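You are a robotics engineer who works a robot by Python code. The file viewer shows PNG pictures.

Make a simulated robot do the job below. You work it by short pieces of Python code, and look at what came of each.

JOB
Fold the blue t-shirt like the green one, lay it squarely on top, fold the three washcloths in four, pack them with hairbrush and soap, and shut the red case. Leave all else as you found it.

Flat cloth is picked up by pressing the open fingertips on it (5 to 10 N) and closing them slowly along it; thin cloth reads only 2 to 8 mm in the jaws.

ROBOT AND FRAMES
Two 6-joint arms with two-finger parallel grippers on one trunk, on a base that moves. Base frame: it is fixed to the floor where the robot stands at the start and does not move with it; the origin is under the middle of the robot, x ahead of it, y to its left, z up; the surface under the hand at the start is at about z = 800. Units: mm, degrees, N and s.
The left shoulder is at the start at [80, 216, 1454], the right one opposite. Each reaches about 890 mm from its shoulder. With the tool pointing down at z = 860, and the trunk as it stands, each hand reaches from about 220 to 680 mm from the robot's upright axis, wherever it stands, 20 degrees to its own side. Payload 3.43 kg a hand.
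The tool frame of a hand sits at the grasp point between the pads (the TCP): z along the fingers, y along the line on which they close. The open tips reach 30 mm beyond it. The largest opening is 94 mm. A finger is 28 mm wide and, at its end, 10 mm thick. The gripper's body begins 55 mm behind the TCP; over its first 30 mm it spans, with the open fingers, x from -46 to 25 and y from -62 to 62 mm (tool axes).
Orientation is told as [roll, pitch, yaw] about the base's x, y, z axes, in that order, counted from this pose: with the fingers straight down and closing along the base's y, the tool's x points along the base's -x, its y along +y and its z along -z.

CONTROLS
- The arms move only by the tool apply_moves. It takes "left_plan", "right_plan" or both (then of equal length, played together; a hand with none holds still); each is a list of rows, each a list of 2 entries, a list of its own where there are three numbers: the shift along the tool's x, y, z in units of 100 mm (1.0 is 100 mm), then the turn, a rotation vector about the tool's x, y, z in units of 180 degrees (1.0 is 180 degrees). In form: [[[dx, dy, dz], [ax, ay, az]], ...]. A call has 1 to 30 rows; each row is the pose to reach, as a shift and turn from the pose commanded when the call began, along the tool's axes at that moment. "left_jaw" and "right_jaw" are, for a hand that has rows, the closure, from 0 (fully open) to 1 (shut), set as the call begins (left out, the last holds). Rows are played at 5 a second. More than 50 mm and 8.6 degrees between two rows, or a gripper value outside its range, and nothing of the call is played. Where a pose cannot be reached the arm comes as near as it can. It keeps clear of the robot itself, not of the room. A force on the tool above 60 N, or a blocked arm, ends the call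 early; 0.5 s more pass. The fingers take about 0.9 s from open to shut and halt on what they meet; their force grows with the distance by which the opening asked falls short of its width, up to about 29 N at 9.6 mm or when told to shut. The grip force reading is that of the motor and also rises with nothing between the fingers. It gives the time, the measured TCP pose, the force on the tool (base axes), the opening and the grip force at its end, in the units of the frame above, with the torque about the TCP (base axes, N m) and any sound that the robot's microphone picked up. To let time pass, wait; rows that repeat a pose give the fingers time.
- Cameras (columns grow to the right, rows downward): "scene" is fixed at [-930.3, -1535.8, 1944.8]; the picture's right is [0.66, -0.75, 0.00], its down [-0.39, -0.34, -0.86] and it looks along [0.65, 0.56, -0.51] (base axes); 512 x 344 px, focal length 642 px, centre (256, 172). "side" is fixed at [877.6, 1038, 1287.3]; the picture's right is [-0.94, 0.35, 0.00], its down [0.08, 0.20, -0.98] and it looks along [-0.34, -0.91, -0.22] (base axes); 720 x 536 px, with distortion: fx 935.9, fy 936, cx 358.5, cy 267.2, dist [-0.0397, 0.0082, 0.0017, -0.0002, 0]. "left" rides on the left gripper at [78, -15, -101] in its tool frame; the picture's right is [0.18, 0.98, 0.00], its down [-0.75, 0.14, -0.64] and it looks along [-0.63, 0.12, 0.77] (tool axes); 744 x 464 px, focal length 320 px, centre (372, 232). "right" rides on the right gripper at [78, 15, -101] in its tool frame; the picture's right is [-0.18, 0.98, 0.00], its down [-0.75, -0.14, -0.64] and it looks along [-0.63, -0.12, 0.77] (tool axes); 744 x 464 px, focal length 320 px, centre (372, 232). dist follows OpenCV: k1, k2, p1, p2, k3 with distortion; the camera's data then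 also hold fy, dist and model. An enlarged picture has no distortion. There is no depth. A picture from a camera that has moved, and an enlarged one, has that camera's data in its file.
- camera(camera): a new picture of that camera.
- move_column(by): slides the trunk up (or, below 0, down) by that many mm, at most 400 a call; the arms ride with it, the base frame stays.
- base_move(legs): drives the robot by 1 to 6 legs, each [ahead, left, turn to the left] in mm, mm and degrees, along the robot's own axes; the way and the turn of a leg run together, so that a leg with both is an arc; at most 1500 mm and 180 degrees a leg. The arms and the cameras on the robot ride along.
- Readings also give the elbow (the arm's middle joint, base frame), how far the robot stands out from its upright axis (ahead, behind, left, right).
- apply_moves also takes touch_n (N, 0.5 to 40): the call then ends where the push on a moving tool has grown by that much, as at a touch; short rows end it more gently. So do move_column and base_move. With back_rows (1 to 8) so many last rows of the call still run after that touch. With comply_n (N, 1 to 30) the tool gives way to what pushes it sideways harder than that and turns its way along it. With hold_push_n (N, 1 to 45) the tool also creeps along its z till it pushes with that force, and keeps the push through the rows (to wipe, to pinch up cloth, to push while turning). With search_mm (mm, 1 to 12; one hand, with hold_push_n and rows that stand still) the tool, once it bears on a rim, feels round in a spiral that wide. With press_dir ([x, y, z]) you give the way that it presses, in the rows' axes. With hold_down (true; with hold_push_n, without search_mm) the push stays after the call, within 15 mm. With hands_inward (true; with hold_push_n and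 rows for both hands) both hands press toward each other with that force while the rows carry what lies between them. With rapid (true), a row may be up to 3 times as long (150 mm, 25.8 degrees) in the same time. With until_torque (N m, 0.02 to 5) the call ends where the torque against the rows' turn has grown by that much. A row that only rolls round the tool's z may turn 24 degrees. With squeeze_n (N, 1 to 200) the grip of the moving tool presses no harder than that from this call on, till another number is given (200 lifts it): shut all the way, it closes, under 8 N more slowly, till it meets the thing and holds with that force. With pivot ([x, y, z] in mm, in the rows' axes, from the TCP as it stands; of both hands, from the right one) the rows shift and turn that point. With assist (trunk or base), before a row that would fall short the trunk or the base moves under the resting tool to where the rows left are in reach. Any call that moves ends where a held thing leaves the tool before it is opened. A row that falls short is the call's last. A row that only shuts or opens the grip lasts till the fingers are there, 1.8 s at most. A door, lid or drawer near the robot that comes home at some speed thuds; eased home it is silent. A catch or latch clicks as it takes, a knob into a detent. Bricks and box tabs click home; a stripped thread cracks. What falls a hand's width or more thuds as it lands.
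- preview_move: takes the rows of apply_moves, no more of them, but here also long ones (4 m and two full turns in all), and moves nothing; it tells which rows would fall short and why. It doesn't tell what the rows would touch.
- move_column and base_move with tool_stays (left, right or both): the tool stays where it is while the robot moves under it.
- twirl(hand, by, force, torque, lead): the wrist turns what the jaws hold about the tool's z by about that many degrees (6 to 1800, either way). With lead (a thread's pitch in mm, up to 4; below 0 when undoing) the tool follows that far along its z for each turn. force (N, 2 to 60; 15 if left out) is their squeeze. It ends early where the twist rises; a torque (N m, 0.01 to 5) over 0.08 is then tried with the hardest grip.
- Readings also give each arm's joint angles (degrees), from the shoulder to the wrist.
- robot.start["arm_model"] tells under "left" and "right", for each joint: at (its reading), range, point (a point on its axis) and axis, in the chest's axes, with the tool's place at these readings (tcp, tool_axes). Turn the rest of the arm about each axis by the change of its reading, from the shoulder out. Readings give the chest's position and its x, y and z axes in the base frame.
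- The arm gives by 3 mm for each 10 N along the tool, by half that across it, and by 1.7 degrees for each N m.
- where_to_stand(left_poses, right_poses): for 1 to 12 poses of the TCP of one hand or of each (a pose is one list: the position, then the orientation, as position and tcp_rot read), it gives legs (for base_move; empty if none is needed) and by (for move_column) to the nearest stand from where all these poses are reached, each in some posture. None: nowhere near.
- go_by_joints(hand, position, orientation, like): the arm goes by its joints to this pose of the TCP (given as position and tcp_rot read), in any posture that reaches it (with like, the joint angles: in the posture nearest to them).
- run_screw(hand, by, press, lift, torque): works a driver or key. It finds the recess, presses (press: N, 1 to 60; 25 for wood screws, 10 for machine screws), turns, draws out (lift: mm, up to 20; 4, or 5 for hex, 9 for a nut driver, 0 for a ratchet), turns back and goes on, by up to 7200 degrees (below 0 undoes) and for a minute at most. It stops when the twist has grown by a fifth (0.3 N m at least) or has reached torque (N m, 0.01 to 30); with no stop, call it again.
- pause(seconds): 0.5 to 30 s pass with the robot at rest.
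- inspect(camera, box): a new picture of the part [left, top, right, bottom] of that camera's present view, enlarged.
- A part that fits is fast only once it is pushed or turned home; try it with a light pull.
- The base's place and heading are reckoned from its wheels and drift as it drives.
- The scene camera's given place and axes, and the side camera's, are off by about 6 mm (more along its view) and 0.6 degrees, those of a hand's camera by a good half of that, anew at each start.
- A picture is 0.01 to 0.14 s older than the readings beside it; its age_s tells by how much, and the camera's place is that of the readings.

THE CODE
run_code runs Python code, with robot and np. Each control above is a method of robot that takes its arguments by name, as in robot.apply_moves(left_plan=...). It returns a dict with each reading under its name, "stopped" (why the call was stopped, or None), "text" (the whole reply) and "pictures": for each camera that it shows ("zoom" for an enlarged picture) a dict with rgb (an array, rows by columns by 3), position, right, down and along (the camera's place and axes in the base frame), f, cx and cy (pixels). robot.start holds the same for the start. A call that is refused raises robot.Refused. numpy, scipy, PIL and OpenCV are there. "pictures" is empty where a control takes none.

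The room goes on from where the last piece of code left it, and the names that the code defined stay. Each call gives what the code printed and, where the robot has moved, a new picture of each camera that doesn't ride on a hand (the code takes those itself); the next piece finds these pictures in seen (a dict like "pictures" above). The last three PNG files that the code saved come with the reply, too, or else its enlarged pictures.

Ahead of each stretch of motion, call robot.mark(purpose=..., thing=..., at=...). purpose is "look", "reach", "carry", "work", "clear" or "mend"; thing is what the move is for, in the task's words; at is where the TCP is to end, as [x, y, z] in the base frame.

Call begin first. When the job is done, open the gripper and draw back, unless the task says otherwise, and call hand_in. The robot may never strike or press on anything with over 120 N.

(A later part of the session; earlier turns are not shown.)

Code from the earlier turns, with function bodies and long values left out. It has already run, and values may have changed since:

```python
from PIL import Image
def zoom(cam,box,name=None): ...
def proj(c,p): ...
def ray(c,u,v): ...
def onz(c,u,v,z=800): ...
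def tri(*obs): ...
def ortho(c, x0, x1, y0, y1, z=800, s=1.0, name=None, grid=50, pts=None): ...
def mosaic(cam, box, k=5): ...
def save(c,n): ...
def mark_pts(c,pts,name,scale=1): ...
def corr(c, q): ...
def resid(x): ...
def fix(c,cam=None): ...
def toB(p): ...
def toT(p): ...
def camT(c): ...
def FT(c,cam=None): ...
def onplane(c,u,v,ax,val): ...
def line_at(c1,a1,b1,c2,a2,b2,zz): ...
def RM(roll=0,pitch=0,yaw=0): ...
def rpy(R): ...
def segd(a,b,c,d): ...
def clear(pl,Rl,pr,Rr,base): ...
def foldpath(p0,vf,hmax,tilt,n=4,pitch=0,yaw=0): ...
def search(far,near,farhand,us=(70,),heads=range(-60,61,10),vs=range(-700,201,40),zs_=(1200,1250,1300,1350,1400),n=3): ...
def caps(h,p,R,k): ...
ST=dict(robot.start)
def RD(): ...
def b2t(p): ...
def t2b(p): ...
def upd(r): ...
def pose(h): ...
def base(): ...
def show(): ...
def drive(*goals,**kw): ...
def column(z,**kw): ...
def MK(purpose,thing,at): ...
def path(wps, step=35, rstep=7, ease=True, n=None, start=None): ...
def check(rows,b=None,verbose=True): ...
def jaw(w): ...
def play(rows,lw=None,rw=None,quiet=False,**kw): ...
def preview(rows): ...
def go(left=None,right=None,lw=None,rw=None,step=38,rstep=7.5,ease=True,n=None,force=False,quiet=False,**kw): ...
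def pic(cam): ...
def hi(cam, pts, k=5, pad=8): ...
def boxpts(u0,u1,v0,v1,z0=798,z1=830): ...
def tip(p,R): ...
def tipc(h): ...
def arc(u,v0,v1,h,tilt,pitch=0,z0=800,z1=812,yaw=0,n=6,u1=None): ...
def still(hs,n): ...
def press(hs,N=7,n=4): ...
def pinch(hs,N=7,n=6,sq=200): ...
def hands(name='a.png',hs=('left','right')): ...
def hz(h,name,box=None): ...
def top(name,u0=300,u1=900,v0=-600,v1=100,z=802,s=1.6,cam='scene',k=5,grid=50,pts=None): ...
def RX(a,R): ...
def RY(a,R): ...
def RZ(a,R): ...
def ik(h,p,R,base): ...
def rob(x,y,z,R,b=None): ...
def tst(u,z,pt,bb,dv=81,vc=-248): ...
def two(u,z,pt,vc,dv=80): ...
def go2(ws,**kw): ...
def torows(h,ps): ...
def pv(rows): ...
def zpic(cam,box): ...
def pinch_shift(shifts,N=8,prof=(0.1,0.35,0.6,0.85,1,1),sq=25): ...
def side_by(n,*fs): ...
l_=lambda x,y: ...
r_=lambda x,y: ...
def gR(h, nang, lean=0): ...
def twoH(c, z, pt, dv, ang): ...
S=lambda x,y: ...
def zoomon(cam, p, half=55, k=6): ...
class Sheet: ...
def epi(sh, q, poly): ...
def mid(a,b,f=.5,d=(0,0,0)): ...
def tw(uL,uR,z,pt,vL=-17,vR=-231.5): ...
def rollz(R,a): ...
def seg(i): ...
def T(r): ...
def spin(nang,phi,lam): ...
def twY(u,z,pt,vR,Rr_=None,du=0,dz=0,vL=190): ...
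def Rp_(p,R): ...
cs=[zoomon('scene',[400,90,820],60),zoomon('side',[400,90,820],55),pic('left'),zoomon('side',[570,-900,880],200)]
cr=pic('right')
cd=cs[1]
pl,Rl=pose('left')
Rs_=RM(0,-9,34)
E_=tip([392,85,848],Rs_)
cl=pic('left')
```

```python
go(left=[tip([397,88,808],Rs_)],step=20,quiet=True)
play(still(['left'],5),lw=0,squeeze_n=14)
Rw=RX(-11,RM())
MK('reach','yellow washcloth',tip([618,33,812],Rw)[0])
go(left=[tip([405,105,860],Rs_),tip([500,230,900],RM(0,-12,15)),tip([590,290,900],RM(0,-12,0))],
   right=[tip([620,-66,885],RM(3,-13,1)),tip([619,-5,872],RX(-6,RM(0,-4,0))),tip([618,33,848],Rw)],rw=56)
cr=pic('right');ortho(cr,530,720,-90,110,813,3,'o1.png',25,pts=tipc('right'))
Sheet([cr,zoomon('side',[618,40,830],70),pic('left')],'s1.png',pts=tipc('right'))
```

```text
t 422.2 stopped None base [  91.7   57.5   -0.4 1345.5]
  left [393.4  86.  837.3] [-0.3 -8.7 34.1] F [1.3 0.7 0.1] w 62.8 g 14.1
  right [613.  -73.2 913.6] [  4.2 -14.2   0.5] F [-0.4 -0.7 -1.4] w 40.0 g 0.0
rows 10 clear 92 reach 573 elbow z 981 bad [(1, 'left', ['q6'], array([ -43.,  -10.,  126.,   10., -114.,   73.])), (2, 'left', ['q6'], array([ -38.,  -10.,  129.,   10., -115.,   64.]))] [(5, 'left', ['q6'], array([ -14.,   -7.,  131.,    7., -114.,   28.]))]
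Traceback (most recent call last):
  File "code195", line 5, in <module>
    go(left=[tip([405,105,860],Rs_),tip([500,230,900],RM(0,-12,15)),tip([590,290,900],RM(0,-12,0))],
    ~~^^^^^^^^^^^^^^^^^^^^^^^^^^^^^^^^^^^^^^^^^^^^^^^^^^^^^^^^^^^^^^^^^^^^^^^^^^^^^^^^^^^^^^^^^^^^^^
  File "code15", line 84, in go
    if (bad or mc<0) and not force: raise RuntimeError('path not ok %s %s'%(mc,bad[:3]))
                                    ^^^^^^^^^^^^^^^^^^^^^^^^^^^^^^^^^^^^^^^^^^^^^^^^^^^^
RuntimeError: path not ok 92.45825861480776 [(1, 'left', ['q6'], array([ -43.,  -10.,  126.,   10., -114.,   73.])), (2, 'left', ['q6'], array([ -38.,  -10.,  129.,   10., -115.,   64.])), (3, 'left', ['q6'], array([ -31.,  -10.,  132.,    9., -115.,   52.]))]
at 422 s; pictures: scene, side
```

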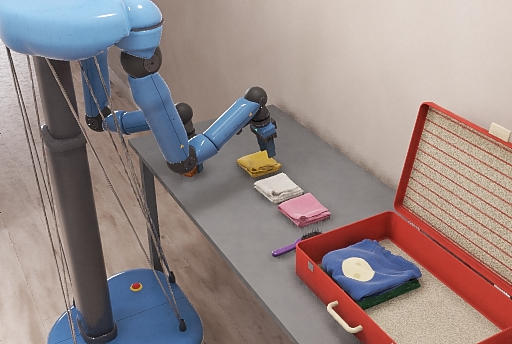

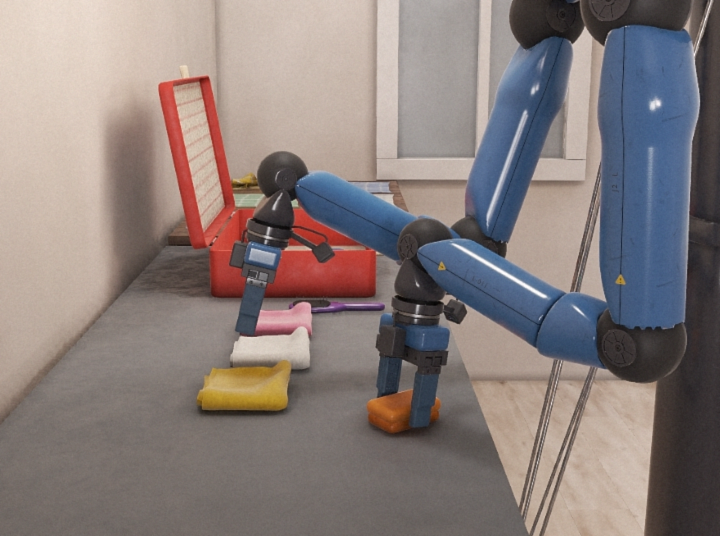

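```python
MK('carry','soap',[583,290,905])
go(left=[tip([412,108,842],RM(0,-12,32)),tip([500,225,868],RM(0,-15,15)),tip([590,290,875],RM(0,-14,0))],
   right=[tip([620,-66,885],RM(3,-13,1)),tip([619,-5,872],RX(-6,RM(0,-4,0))),tip([618,33,848],Rw)],rw=56)
cr=pic('right');ortho(cr,530,720,-90,110,813,3,'o1.png',25,pts=tipc('right'))
Sheet([cr,zoomon('side',[618,40,830],70),pic('left')],'s1.png',pts=tipc('right'))
```

```text
rows 9 clear 98 reach 573 elbow z 982 bad [] 
t 424.6 stopped None base [  91.7   57.5   -0.4 1345.5]
  left [582.7 289.2 905.5] [  0.2 -13.9   0.1] F [-1.   0.2 -3.2] w 62.8 g 13.7
  right [617.2  38.5 878. ] [-10.9   0.    0.1] F [-0.2 -0.8 -0.6] w 55.9 g 0.1
at 425 s; pictures: scene, side, o1.png, s1.png
```

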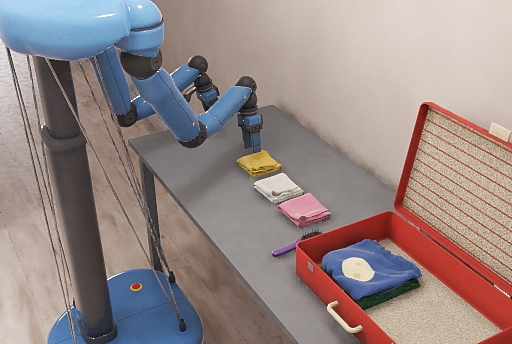

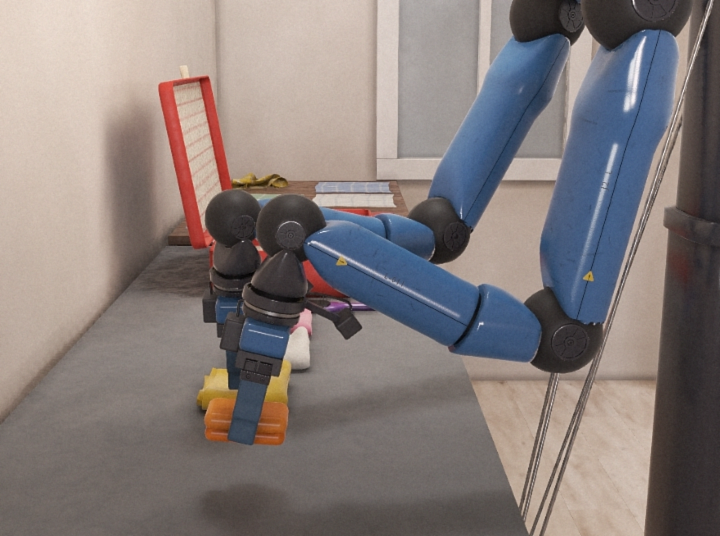

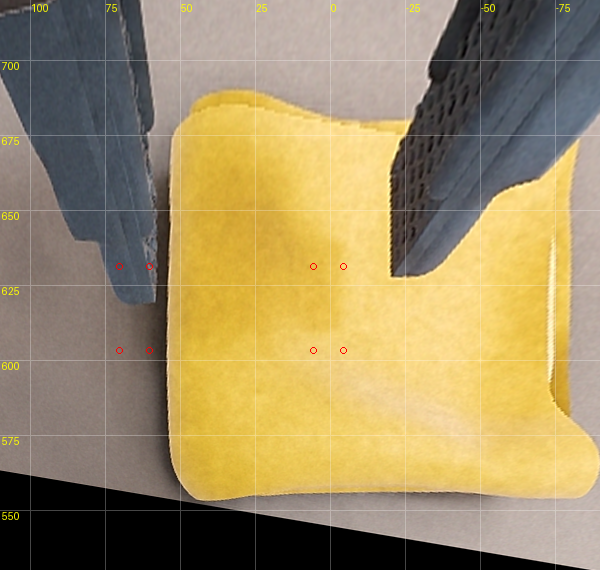

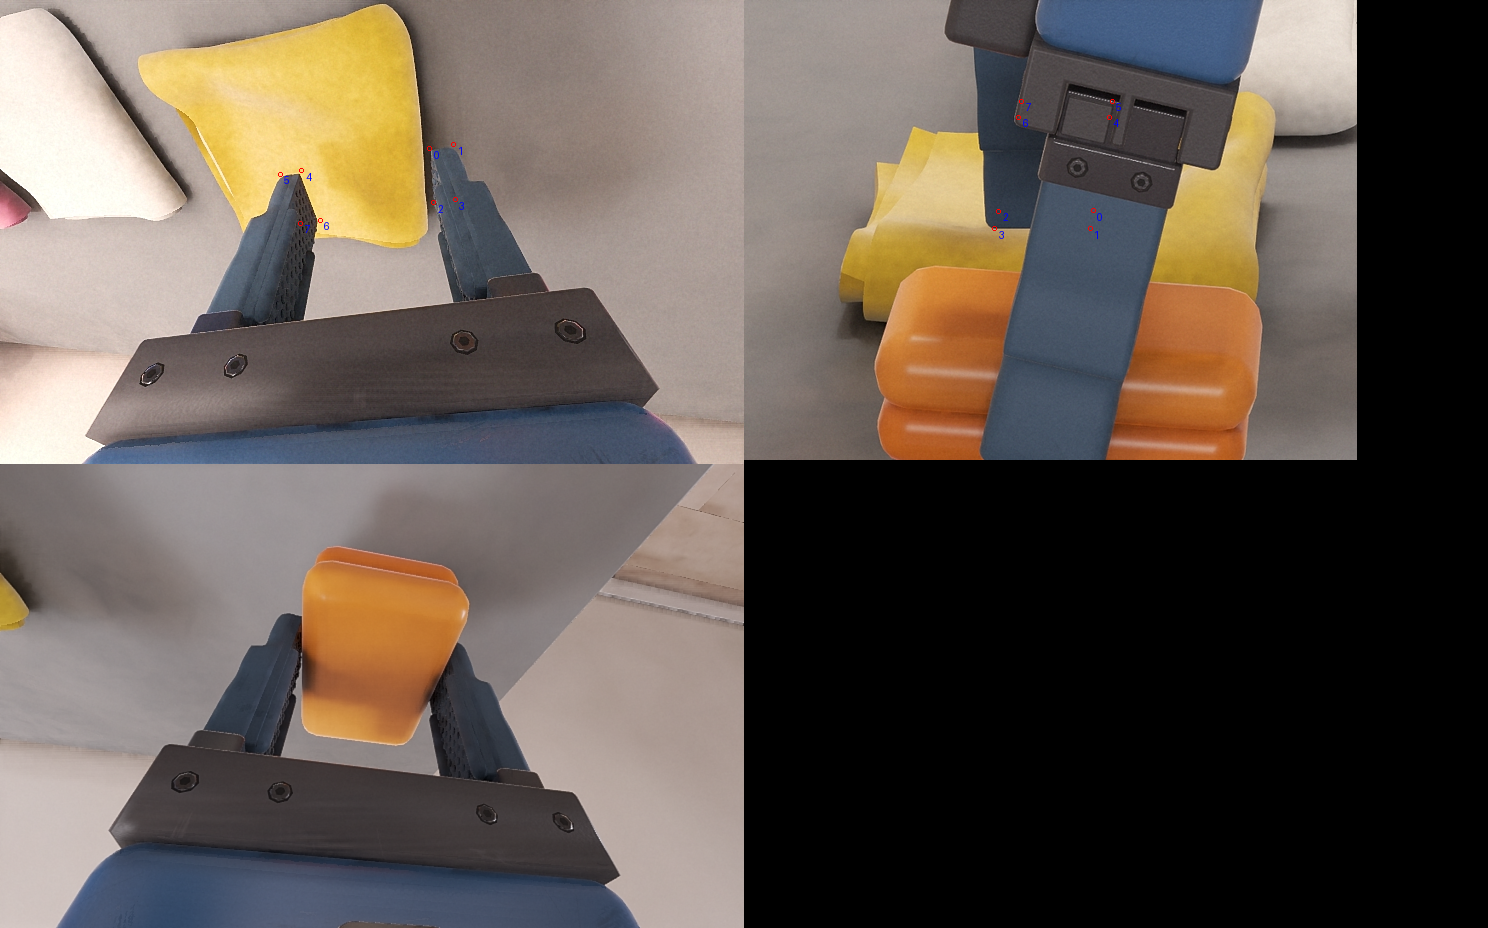

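```python
go(right=[tip([619,35,809],Rw)],step=18,quiet=True)
press(['right'],7,3)
MK('work','yellow washcloth',tip([619,15,808],Rw)[0])
pinch_shift({'right':[0,-20,0]},7)
cs=[zoomon('scene',[618,0,820],85),pic('right')]
sh=Sheet(cs,'s1.png',gamma=.9)
```

```text
t 426.7 stopped None base [  91.7   57.5   -0.4 1345.6]
  left [582.6 289.3 905.4] [  0.2 -13.9   0.1] F [-1.2  0.4 -3.2] w 62.8 g 13.8
  right [619.5  40.4 836.4] [-11.1   0.    0.1] F [-0.7  0.1  4.3] w 56.1 g 0.7
t 428.6 stopped None base [  91.8   57.4   -0.4 1345.5]
  left [582.2 289.1 905.5] [  0.2 -13.9   0.1] F [-1.2  0.4 -3.2] w 62.8 g 13.7
  right [619.7  20.  838.7] [-11.3  -0.1  -0.1] F [ 2.5 -0.1  7.7] w 15.1 g 21.8
at 429 s; pictures: scene, side, s1.png
```

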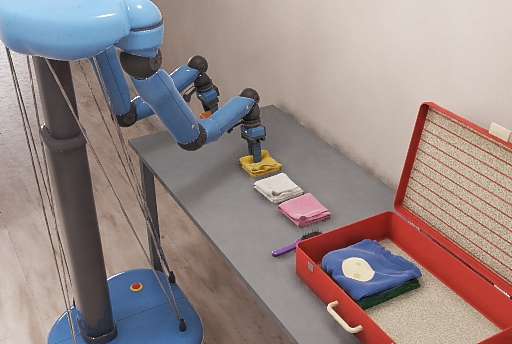

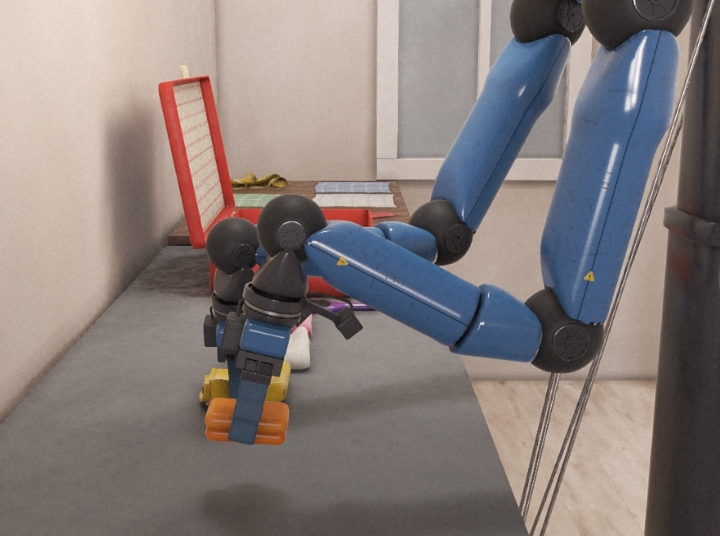

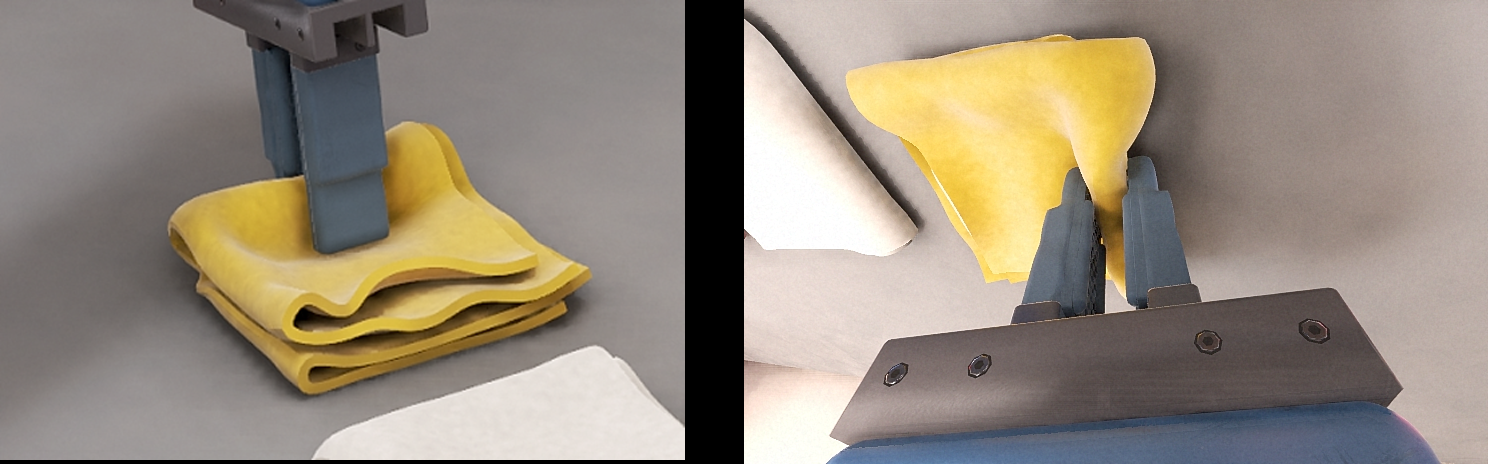

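```python
MK('carry','yellow washcloth',[630,-12,1050])
go(right=[tip([621,8,850],RX(-8,RM(0,-3,0))),tip([635,-15,897],RX(-2,RM(0,-11,0)))],step=22)
column(1470)
cd=pic('side');print('table right end',onz(cd,420,247,799).round(),onz(cd,160,247,799).round(),'2nd table',onz(cd,418,237,799).round())
print([l for l in robot.pause.__doc__.split('\n')] if False else '')
print({k:v for k,v in ST.items() if 'stand' in k or 'out' in k or 'extent' in k}); print([k for k in ST])
cs=[zoomon('scene',[630,-10,980],110),pic('right'),zoomon('side',[330,-1100,600],350),zoomon('side',[630,-10,980],110)]
sh=Sheet(cs,'s1.png',gamma=.9)
```

```text
rows 6 clear 137 reach 577 elbow z 1013 bad [] 
t 430.3 stopped None base [  91.7   57.5   -0.4 1345.5]
  left [583.  289.2 905.2] [  0.2 -13.9   0.1] F [-1.   0.2 -3. ] w 62.8 g 14.0
  right [629.3 -14.2 922.2] [ -2.1 -10.7   0.7] F [ 0.8  0.3 -2.3] w 13.5 g 22.8
t 432.5 stopped None base [  91.7   57.5   -0.4 1469.7]
  left [ 582.7  289.1 1029.1] [  0.2 -13.9   0.1] F [ 0.4  1.2 -2.2] w 62.8 g 13.8
  right [ 629.6  -14.5 1046.2] [ -1.8 -10.9   0.6] F [-0.1  0.3 -1.3] w 13.5 g 21.9
table right end [  282. -1099.   799.] [  953. -1096.   799.] 2nd table [  276. -1235.   799.]

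{'stands out': [580.0, 410.0, 380.0, 340.0], "left joints allow a turn about the tool's z of": [170.0, -170.0], "right joints allow a turn about the tool's z of": [150.0, -190.0], 'left hand out of reach, approached as far as the arm can': "row 11 (row 11: the arm would meet the robot's body; short by 10.0 mm and 1.0 degrees)"}
['stopped', 'text', 't', 'left_position', 'left_tcp_rot', 'left_wrist_force', 'left_wrist_torque', 'left_grip_width', 'left_grip_force', 'left_joint angles', 'left_elbow', 'right_position', 'right_tcp_rot', 'right_wrist_force', 'right_wrist_torque', 'right_grip_width', 'right_grip_force', 'right_joint angles', 'right_elbow', 'trunk travel left (down, up)', 'robot x, y, heading', 'stands out', 'chest position', 'chest axes', 'pictures', 'arm_model', "left joints allow a turn about the tool's z of", "right joints allow a turn about the tool's z of", 'left_mean force', 'right_mean force', 'left hand out of reach, approached as far as the arm can', 'cut short', 'stopped in row 5 (right hand)']
at 433 s; pictures: scene, side, s1.png
```

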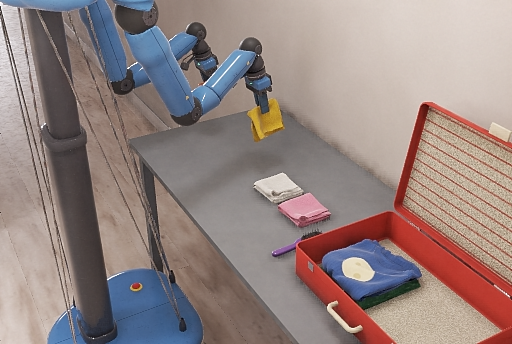

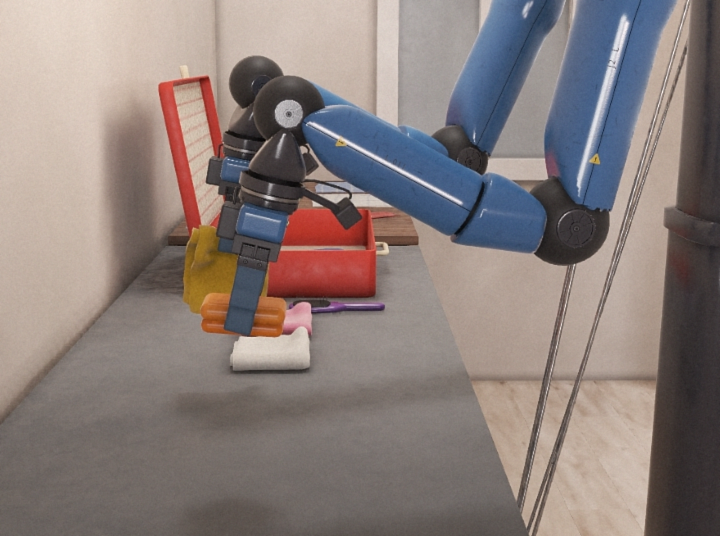

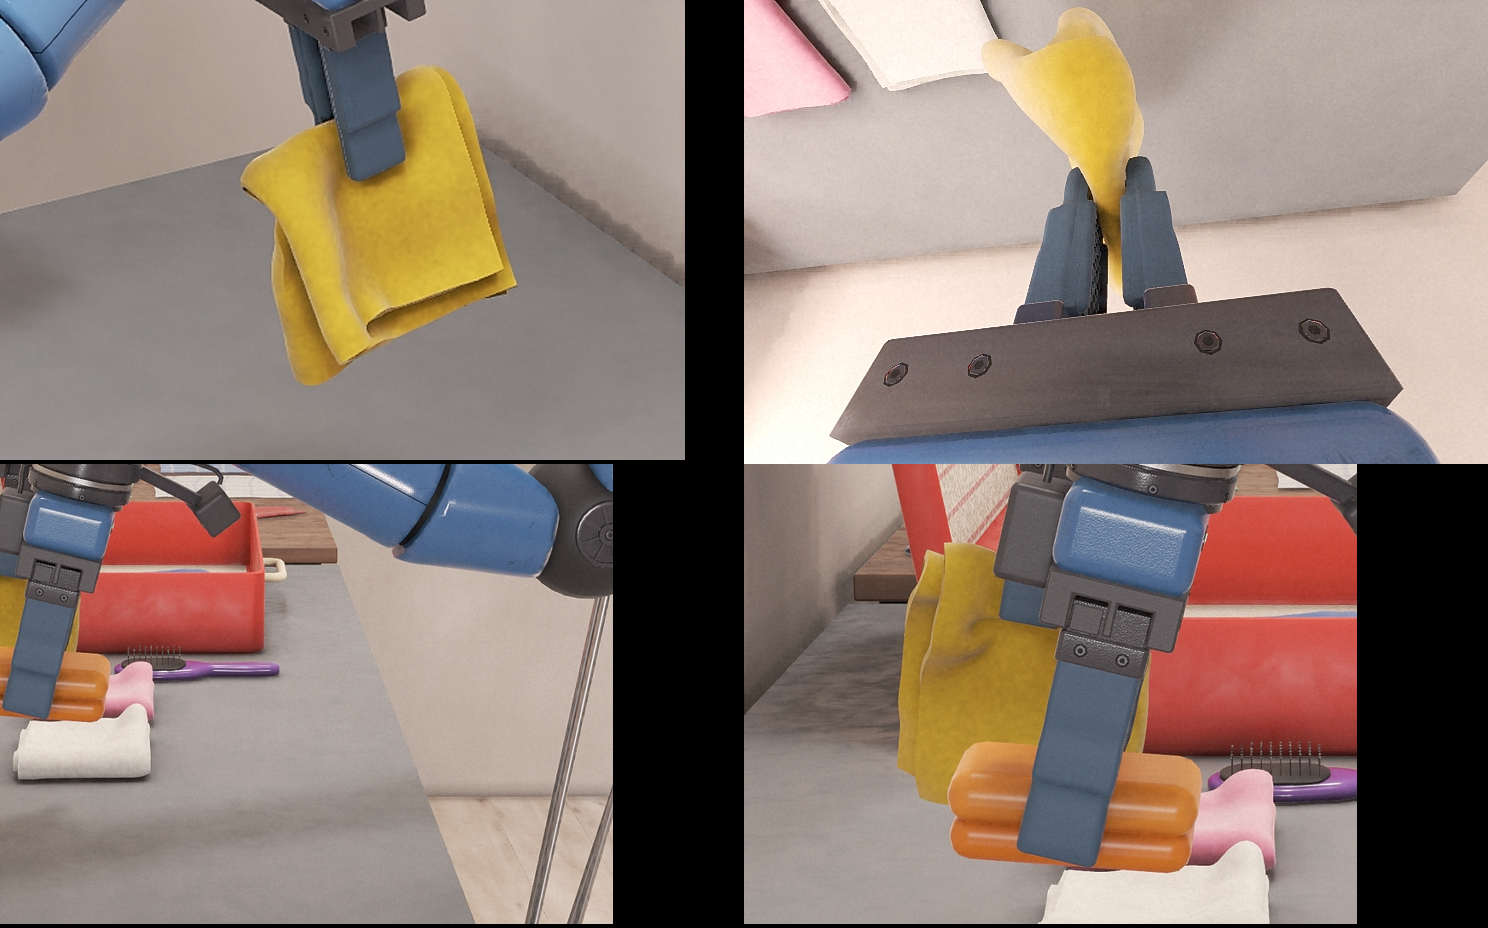

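```python
for q in [(312,385),(350,364),(515,287)]: print([onplane(cs[0],*q,1,v) for v in(0,-15,-30)])
print(onplane(cs[3],945-744,803-464,1,-10),onplane(cs[3],900-744,768-464,1,-20))
```

```text
[array([618.1,   0. , 895.3]), array([609.8, -15. , 904.2]), array([601.5, -30. , 913.2])]
[array([639.4,   0. , 901.2]), array([630.9, -15. , 910.1]), array([622.4, -30. , 919.1])]
[array([733.3,   0. , 919.6]), array([724. , -15. , 928.3]), array([714.7, -30. , 937.1])]
[682.7 -10.  925.9] [705.5 -20.  940.7]
at 433 s; pictures: none, as the robot has not moved
```

```python
MK('carry','yellow washcloth',[600,-1016,1080])
go(right=[tip([655,-165,1053],RZ(7,RX(-2,RM(0,-11,0))))],left=[tip([635,45,1000],RM(0,-11,7))],step=36)
drive((85,-715,-8))
cr=pic('right');cl=pic('left')
Sheet([cl,cr],'s1.png')
ortho(cl,400,780,-1120,-560,898,1.6,'o1.png',50);ortho(cr,400,780,-1120,-560,898,1.6,'o2.png',50)
Image.fromarray(np.vstack([np.array(Image.open(n)) for n in('o1.png','o2.png')])).save('o.png');Sheet([cl,cr],'s1.png')
```

```text
rows 8 clear 86 reach 535 elbow z 1112 bad [] 
t 435.1 stopped None base [  91.7   57.5   -0.4 1469.7]
  left [ 628.6   44.1 1029.7] [ -0.1 -11.2   6.7] F [ 0.2 -1.  -2.2] w 62.8 g 13.5
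  right [ 648.8 -164.4 1083.4] [ -2.1 -11.    7.1] F [-2.4  1.7 -0.3] w 13.3 g 22.0
t 440.4 stopped None base [  80.3 -713.5   -8.5 1469.7]
  left [ 614.5 -809.  1029.4] [ -0.  -11.2  -1.6] F [ 0.1 -0.9 -1.9] w 62.8 g 13.1
  right [  604.3 -1018.1  1082.7] [ -2.1 -11.   -1. ] F [ 0.3  0.2 -0.2] w 13.3 g 21.6
at 440 s; pictures: scene, side, o2.png, o.png, s1.png
```

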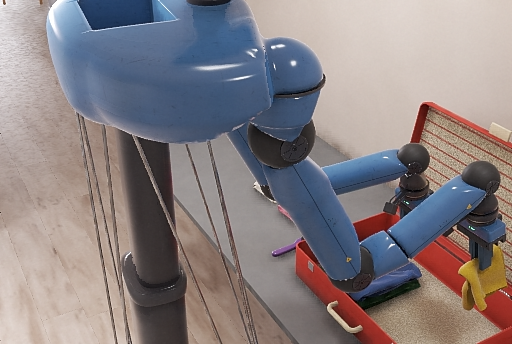

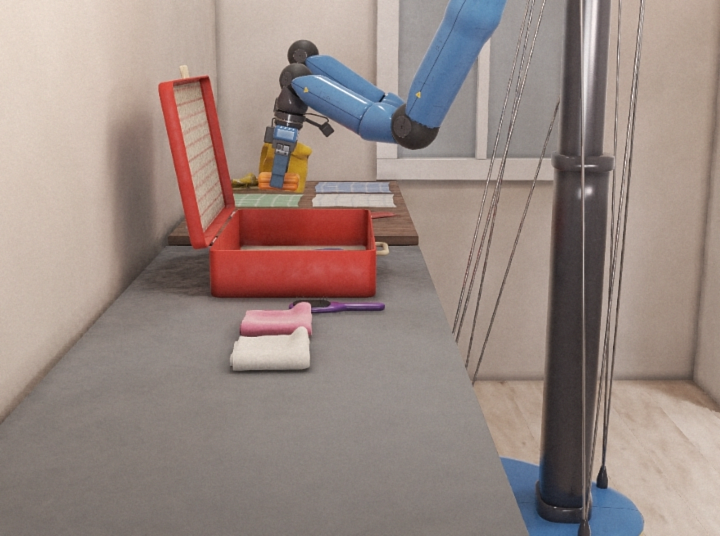

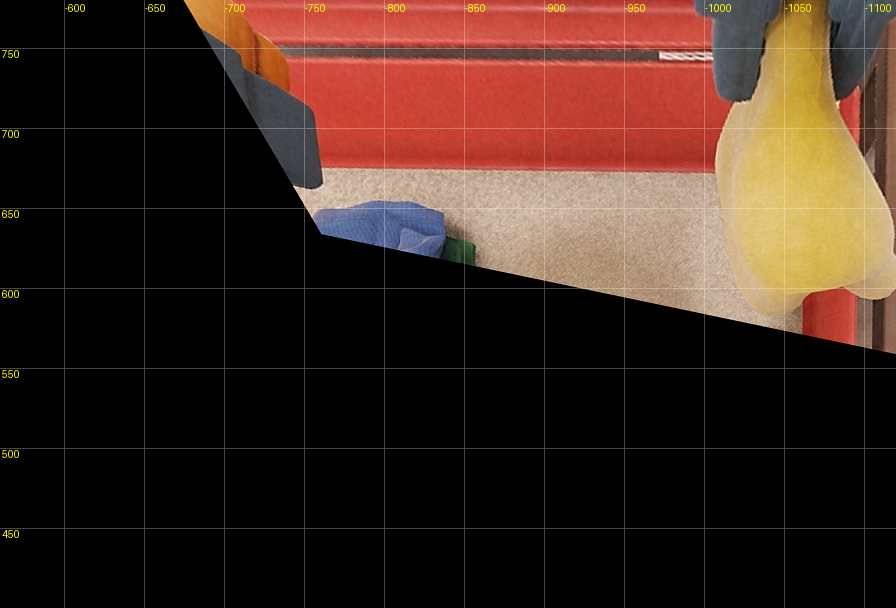

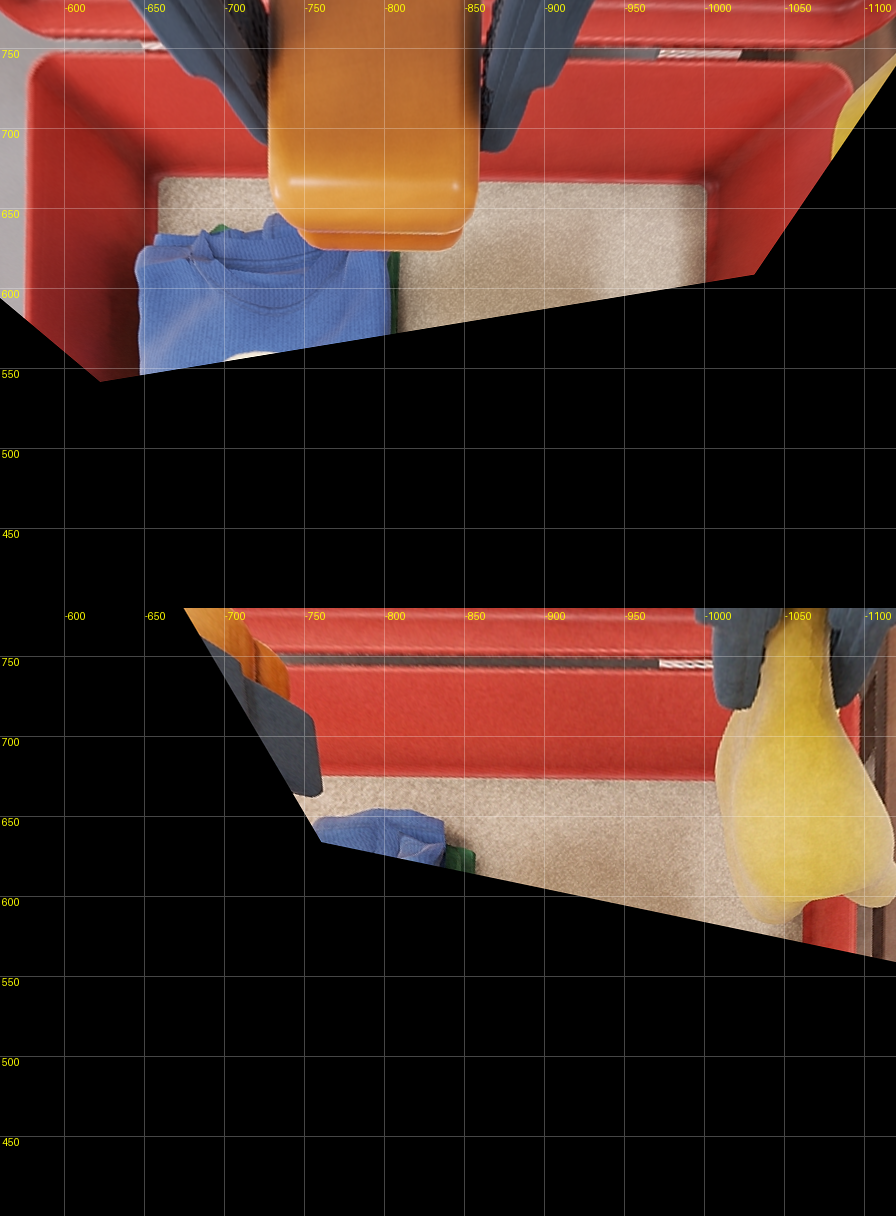

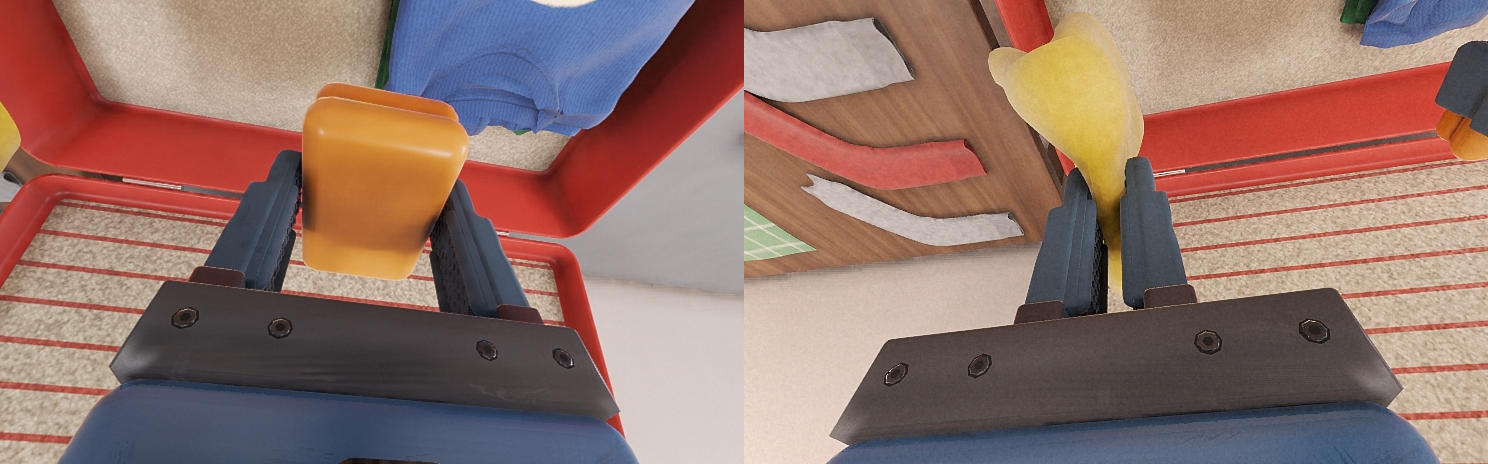

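```python
print('rear right',onz(cl,98,100,804).round(),'rear left',onz(cl,553,170,804).round(),'green edge',onz(cl,375,88,812).round(),onz(cl,392,5,812).round(),'blue',onz(cl,397,10,860).round())
print('right wall',onz(cr,1052-744,25,804).round(),onz(cr,1043-744,2,804).round(),'rear',onz(cr,1145-744,113,804).round(),onz(cr,1445-744,62,804).round())
cs=[zoomon('scene',[610,-1018,1000],80),pic('right')]
sh=Sheet(cs,'s1.png',gamma=.9,pts=tipc('right'))
```

```text
rear right [  732. -1088.   804.] rear left [ 732. -580.  804.] green edge [ 666. -805.  812.] [ 598. -803.  812.] blue [ 587. -802.  860.]
right wall [  614. -1083.   804.] [  594. -1085.   804.] rear [  727. -1006.   804.] [ 734. -683.  804.]
at 440 s; pictures: s1.png
```

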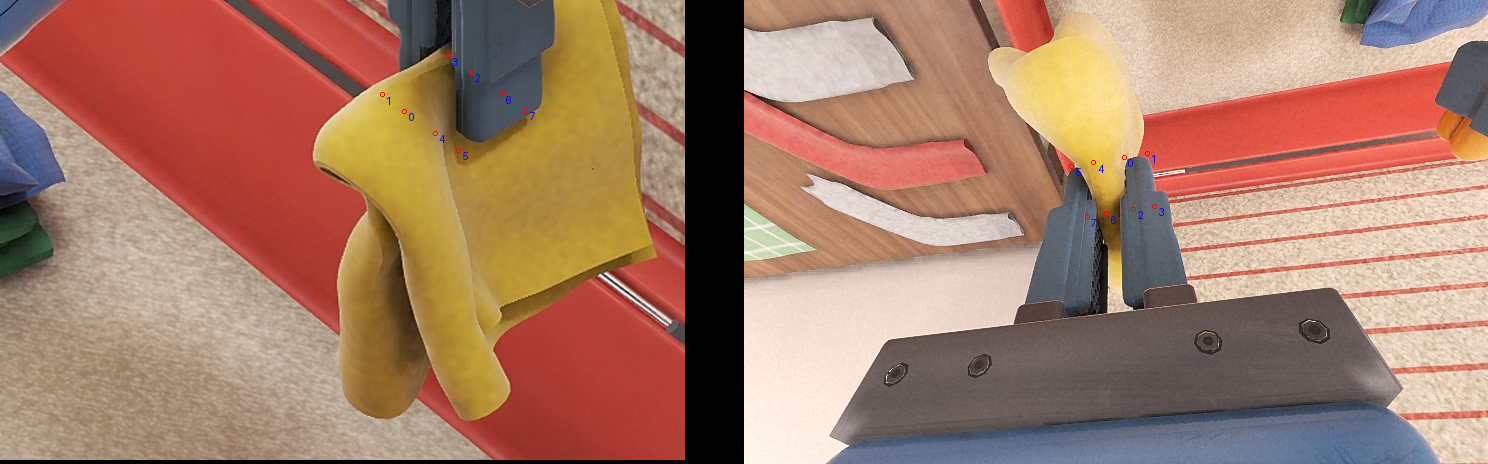

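```python
Rso=RM(0,-9,0.5)
MK('carry','soap',tip([671,-857,813],Rso)[0])
go(left=[tip([671,-857,958],Rso)],right=[tip([652,-1019,1050],RM(-4,-5,0.5))],step=28)
column(1368)
cr=pic('right');cl=pic('left')
sh=Sheet([cl,cr,zoomon('scene',[660,-930,860],170)],'s1.png',gamma=.9)
```

```text
rows 4 clear 49 reach 628 elbow z 1146 bad [] 
t 441.7 stopped None base [  80.3 -713.5   -8.5 1469.7]
  left [ 665.9 -856.   987.9] [ 0.1 -9.1  0.3] F [ 0.7  0.4 -2.7] w 62.8 g 13.6
  right [  648.8 -1015.7  1080.3] [-4.1 -5.4  0.7] F [-1.   0.8  0.2] w 13.3 g 21.9
t 443.6 stopped None base [  80.3 -713.5   -8.5 1368.4]
  left [ 666.  -856.2  886.7] [ 0.1 -9.1  0.2] F [ 0.4 -0.6 -1.8] w 62.8 g 13.5
  right [  648.8 -1015.6   979.6] [-4.  -5.4  0.7] F [-0.5  0.1 -1.2] w 13.3 g 21.6
at 444 s; pictures: scene, side, s1.png
```

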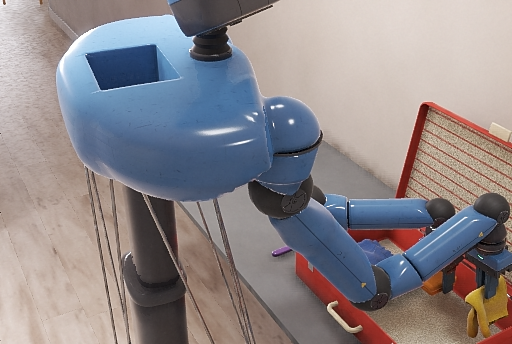

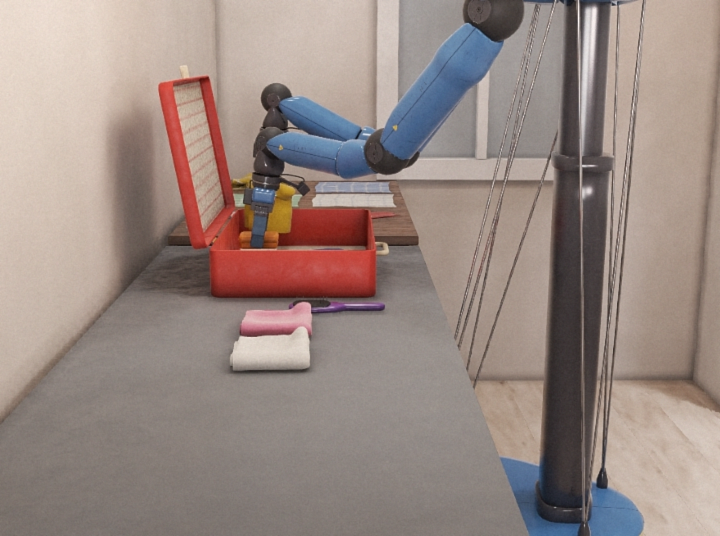

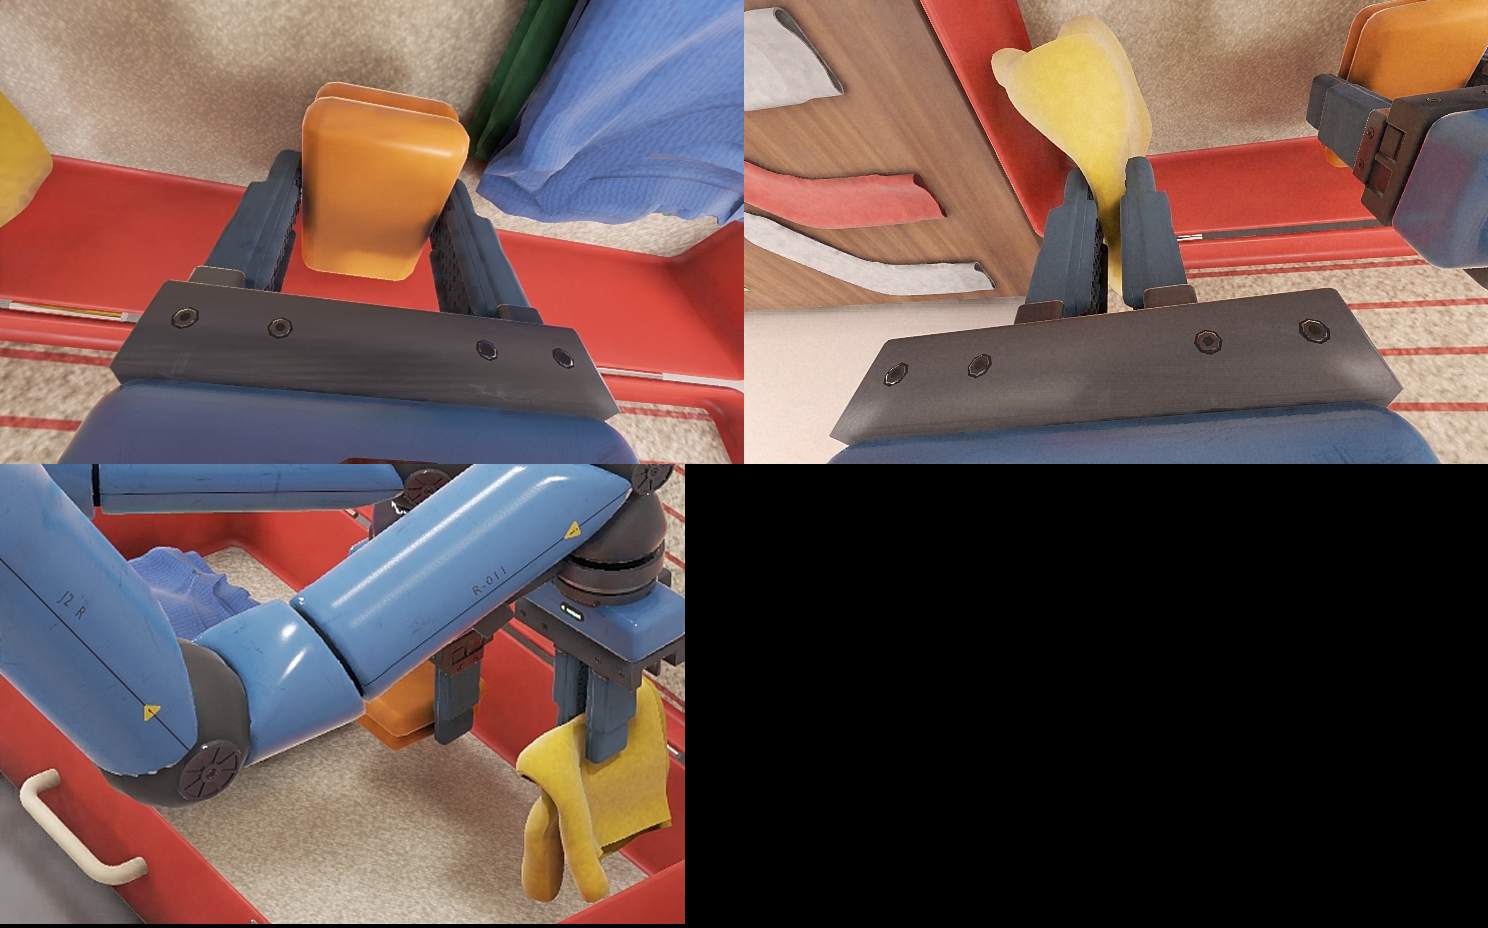

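```python
print('blue corner',onz(cl,478,185,835).round())
go(left=[tip([671,-857,821],Rso)],step=20,quiet=True)
play({'left':[tip([671,-857,z],Rso) for z in(817,813,809,806)]},touch_n=5)
```

```text
blue corner [ 674. -797.  835.]
t 446.6 stopped stopped in row 4 (left hand): the force on the tool changed by as much as was asked; the commanded pose now lies on the row's line, as far along as the tool got base [  80.5 -713.6   -8.5 1368.4]
  left [ 666.8 -858.   842.3] [-0.3 -8.7  0.8] F [ 0.2  0.4 -1.8] w 62.8 g 13.6
  right [  649.1 -1015.9   978.6] [-4.  -5.3  0.6] F [-1.1 -0.4 -1.1] w 13.3 g 21.7
  ! stopped in row 4 (left hand): the force on the tool changed by as much as was asked; the commanded pose now lies on the row's line, as far along as the tool got
at 447 s; pictures: scene, side
```

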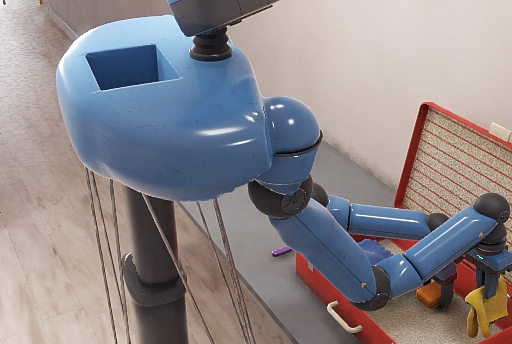

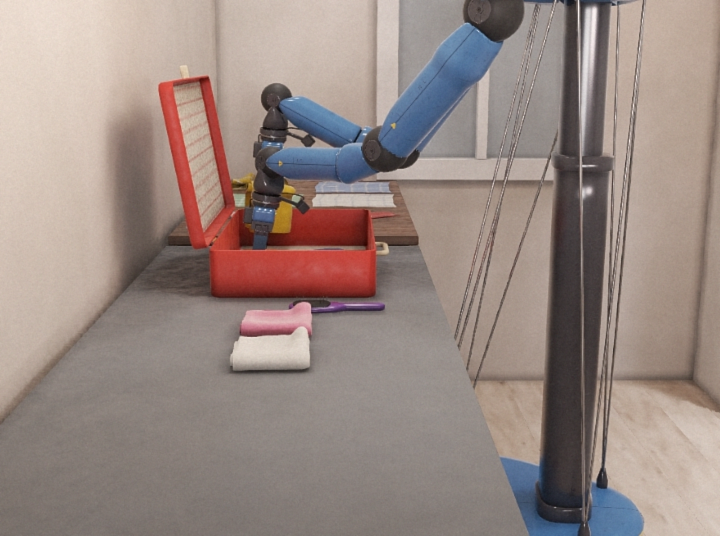

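```python
MK('clear','soap',[660,-830,960])
play(still(['left'],2),lw=73,squeeze_n=200,quiet=True)
go(left=[tip([670,-857,870],Rso),tip([640,-800,935],RM(0,-11,0))],step=32,quiet=True)
def layW(u,v0,zf,end=78,yaw=0.5):
    # tips from above the touch-down point v0 to the end of the laying, floor at zf
    return [tip([u,v0,zf+108],RZ(yaw,RM(-14,-2,0))),tip([u,v0+18,zf+76],RZ(yaw,RM(-24,0,0))),tip([u,v0+50,zf+40],RZ(yaw,RM(-28,0,0))),tip([u,v0+end,zf+20],RZ(yaw,RM(-28,0,0)))]
Wy=layW(654,-1022,804)
MK('carry','yellow washcloth',Wy[-1][0])
go(right=Wy,left=[tip([595,-720,945],RM(0,-14,0)),tip([550,-630,945],RM(0,-16,0)),tip([505,-540,935],RM(0,-17,0)),tip([485,-492,880],RM(0,-11,0))],step=30,lw=52)
cr=pic('right');cl=pic('left')
sh=Sheet([cl,cr,zoomon('scene',[660,-980,830],110)],'s1.png',gamma=.9)
```

```text
rows 14 clear 94 reach 633 elbow z 1004 bad [] 
t 452.3 stopped None base [  80.3 -713.5   -8.5 1368.4]
  left [ 478.8 -493.1  908.6] [  0.2 -11.4   0.3] F [ 0.8 -0.4 -1.9] w 51.9 g 0.1
  right [ 654.  -930.4  850.6] [-27.6   0.1   0.4] F [ 0.6 -1.2 -0.8] w 13.0 g 20.3
at 452 s; pictures: scene, side, s1.png
```

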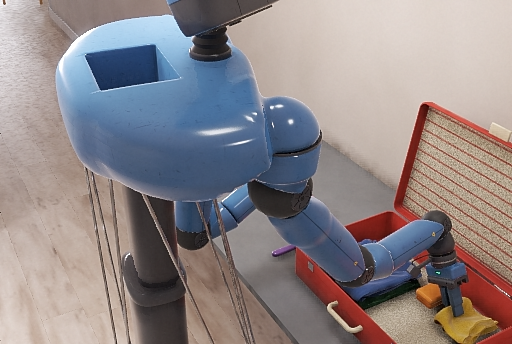

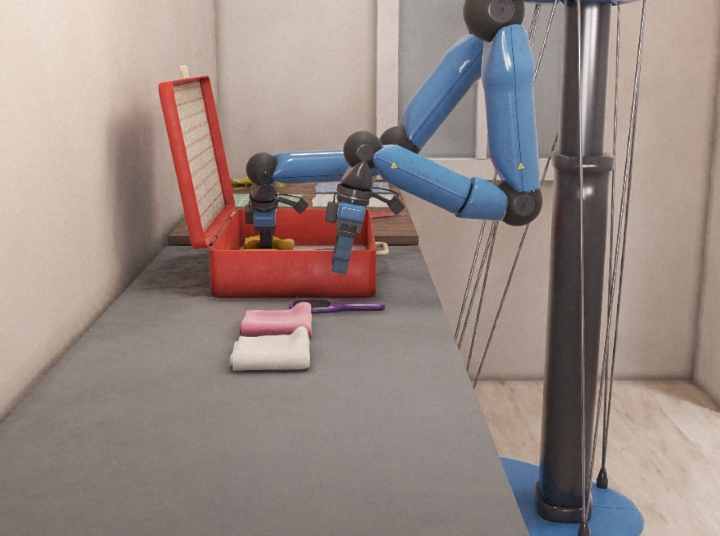

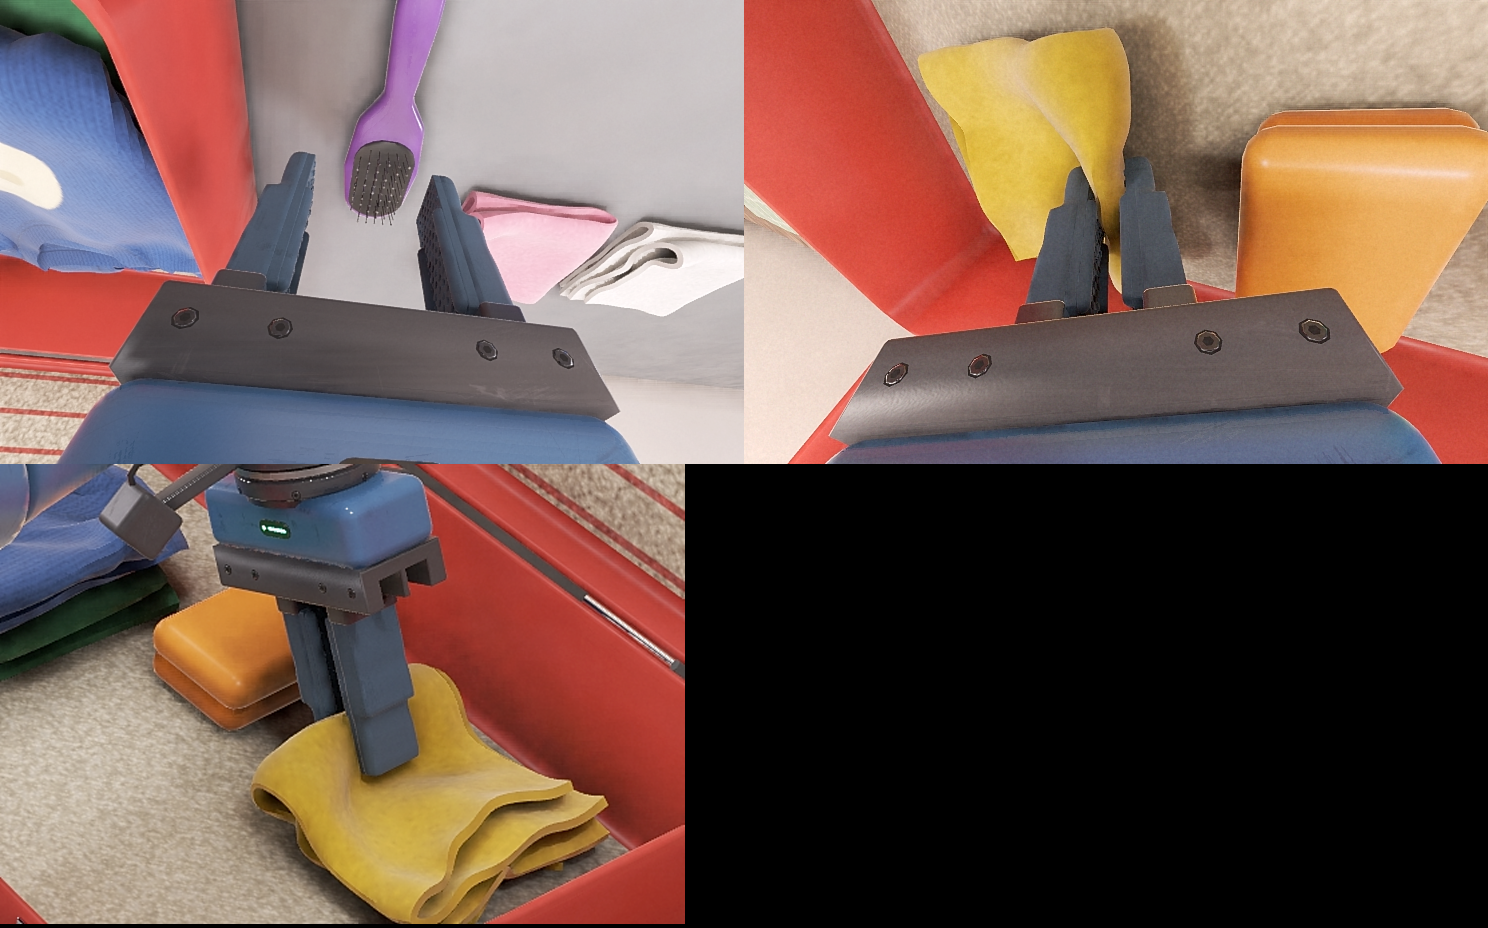

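```python
z1=zpic('scene',[430,295,505,344]);z2=zpic('right',[140,0,460,280])
sh=Sheet([z1,z2],'s1.png',gamma=.8)
```

```text
at 452 s; pictures: s1.png
```

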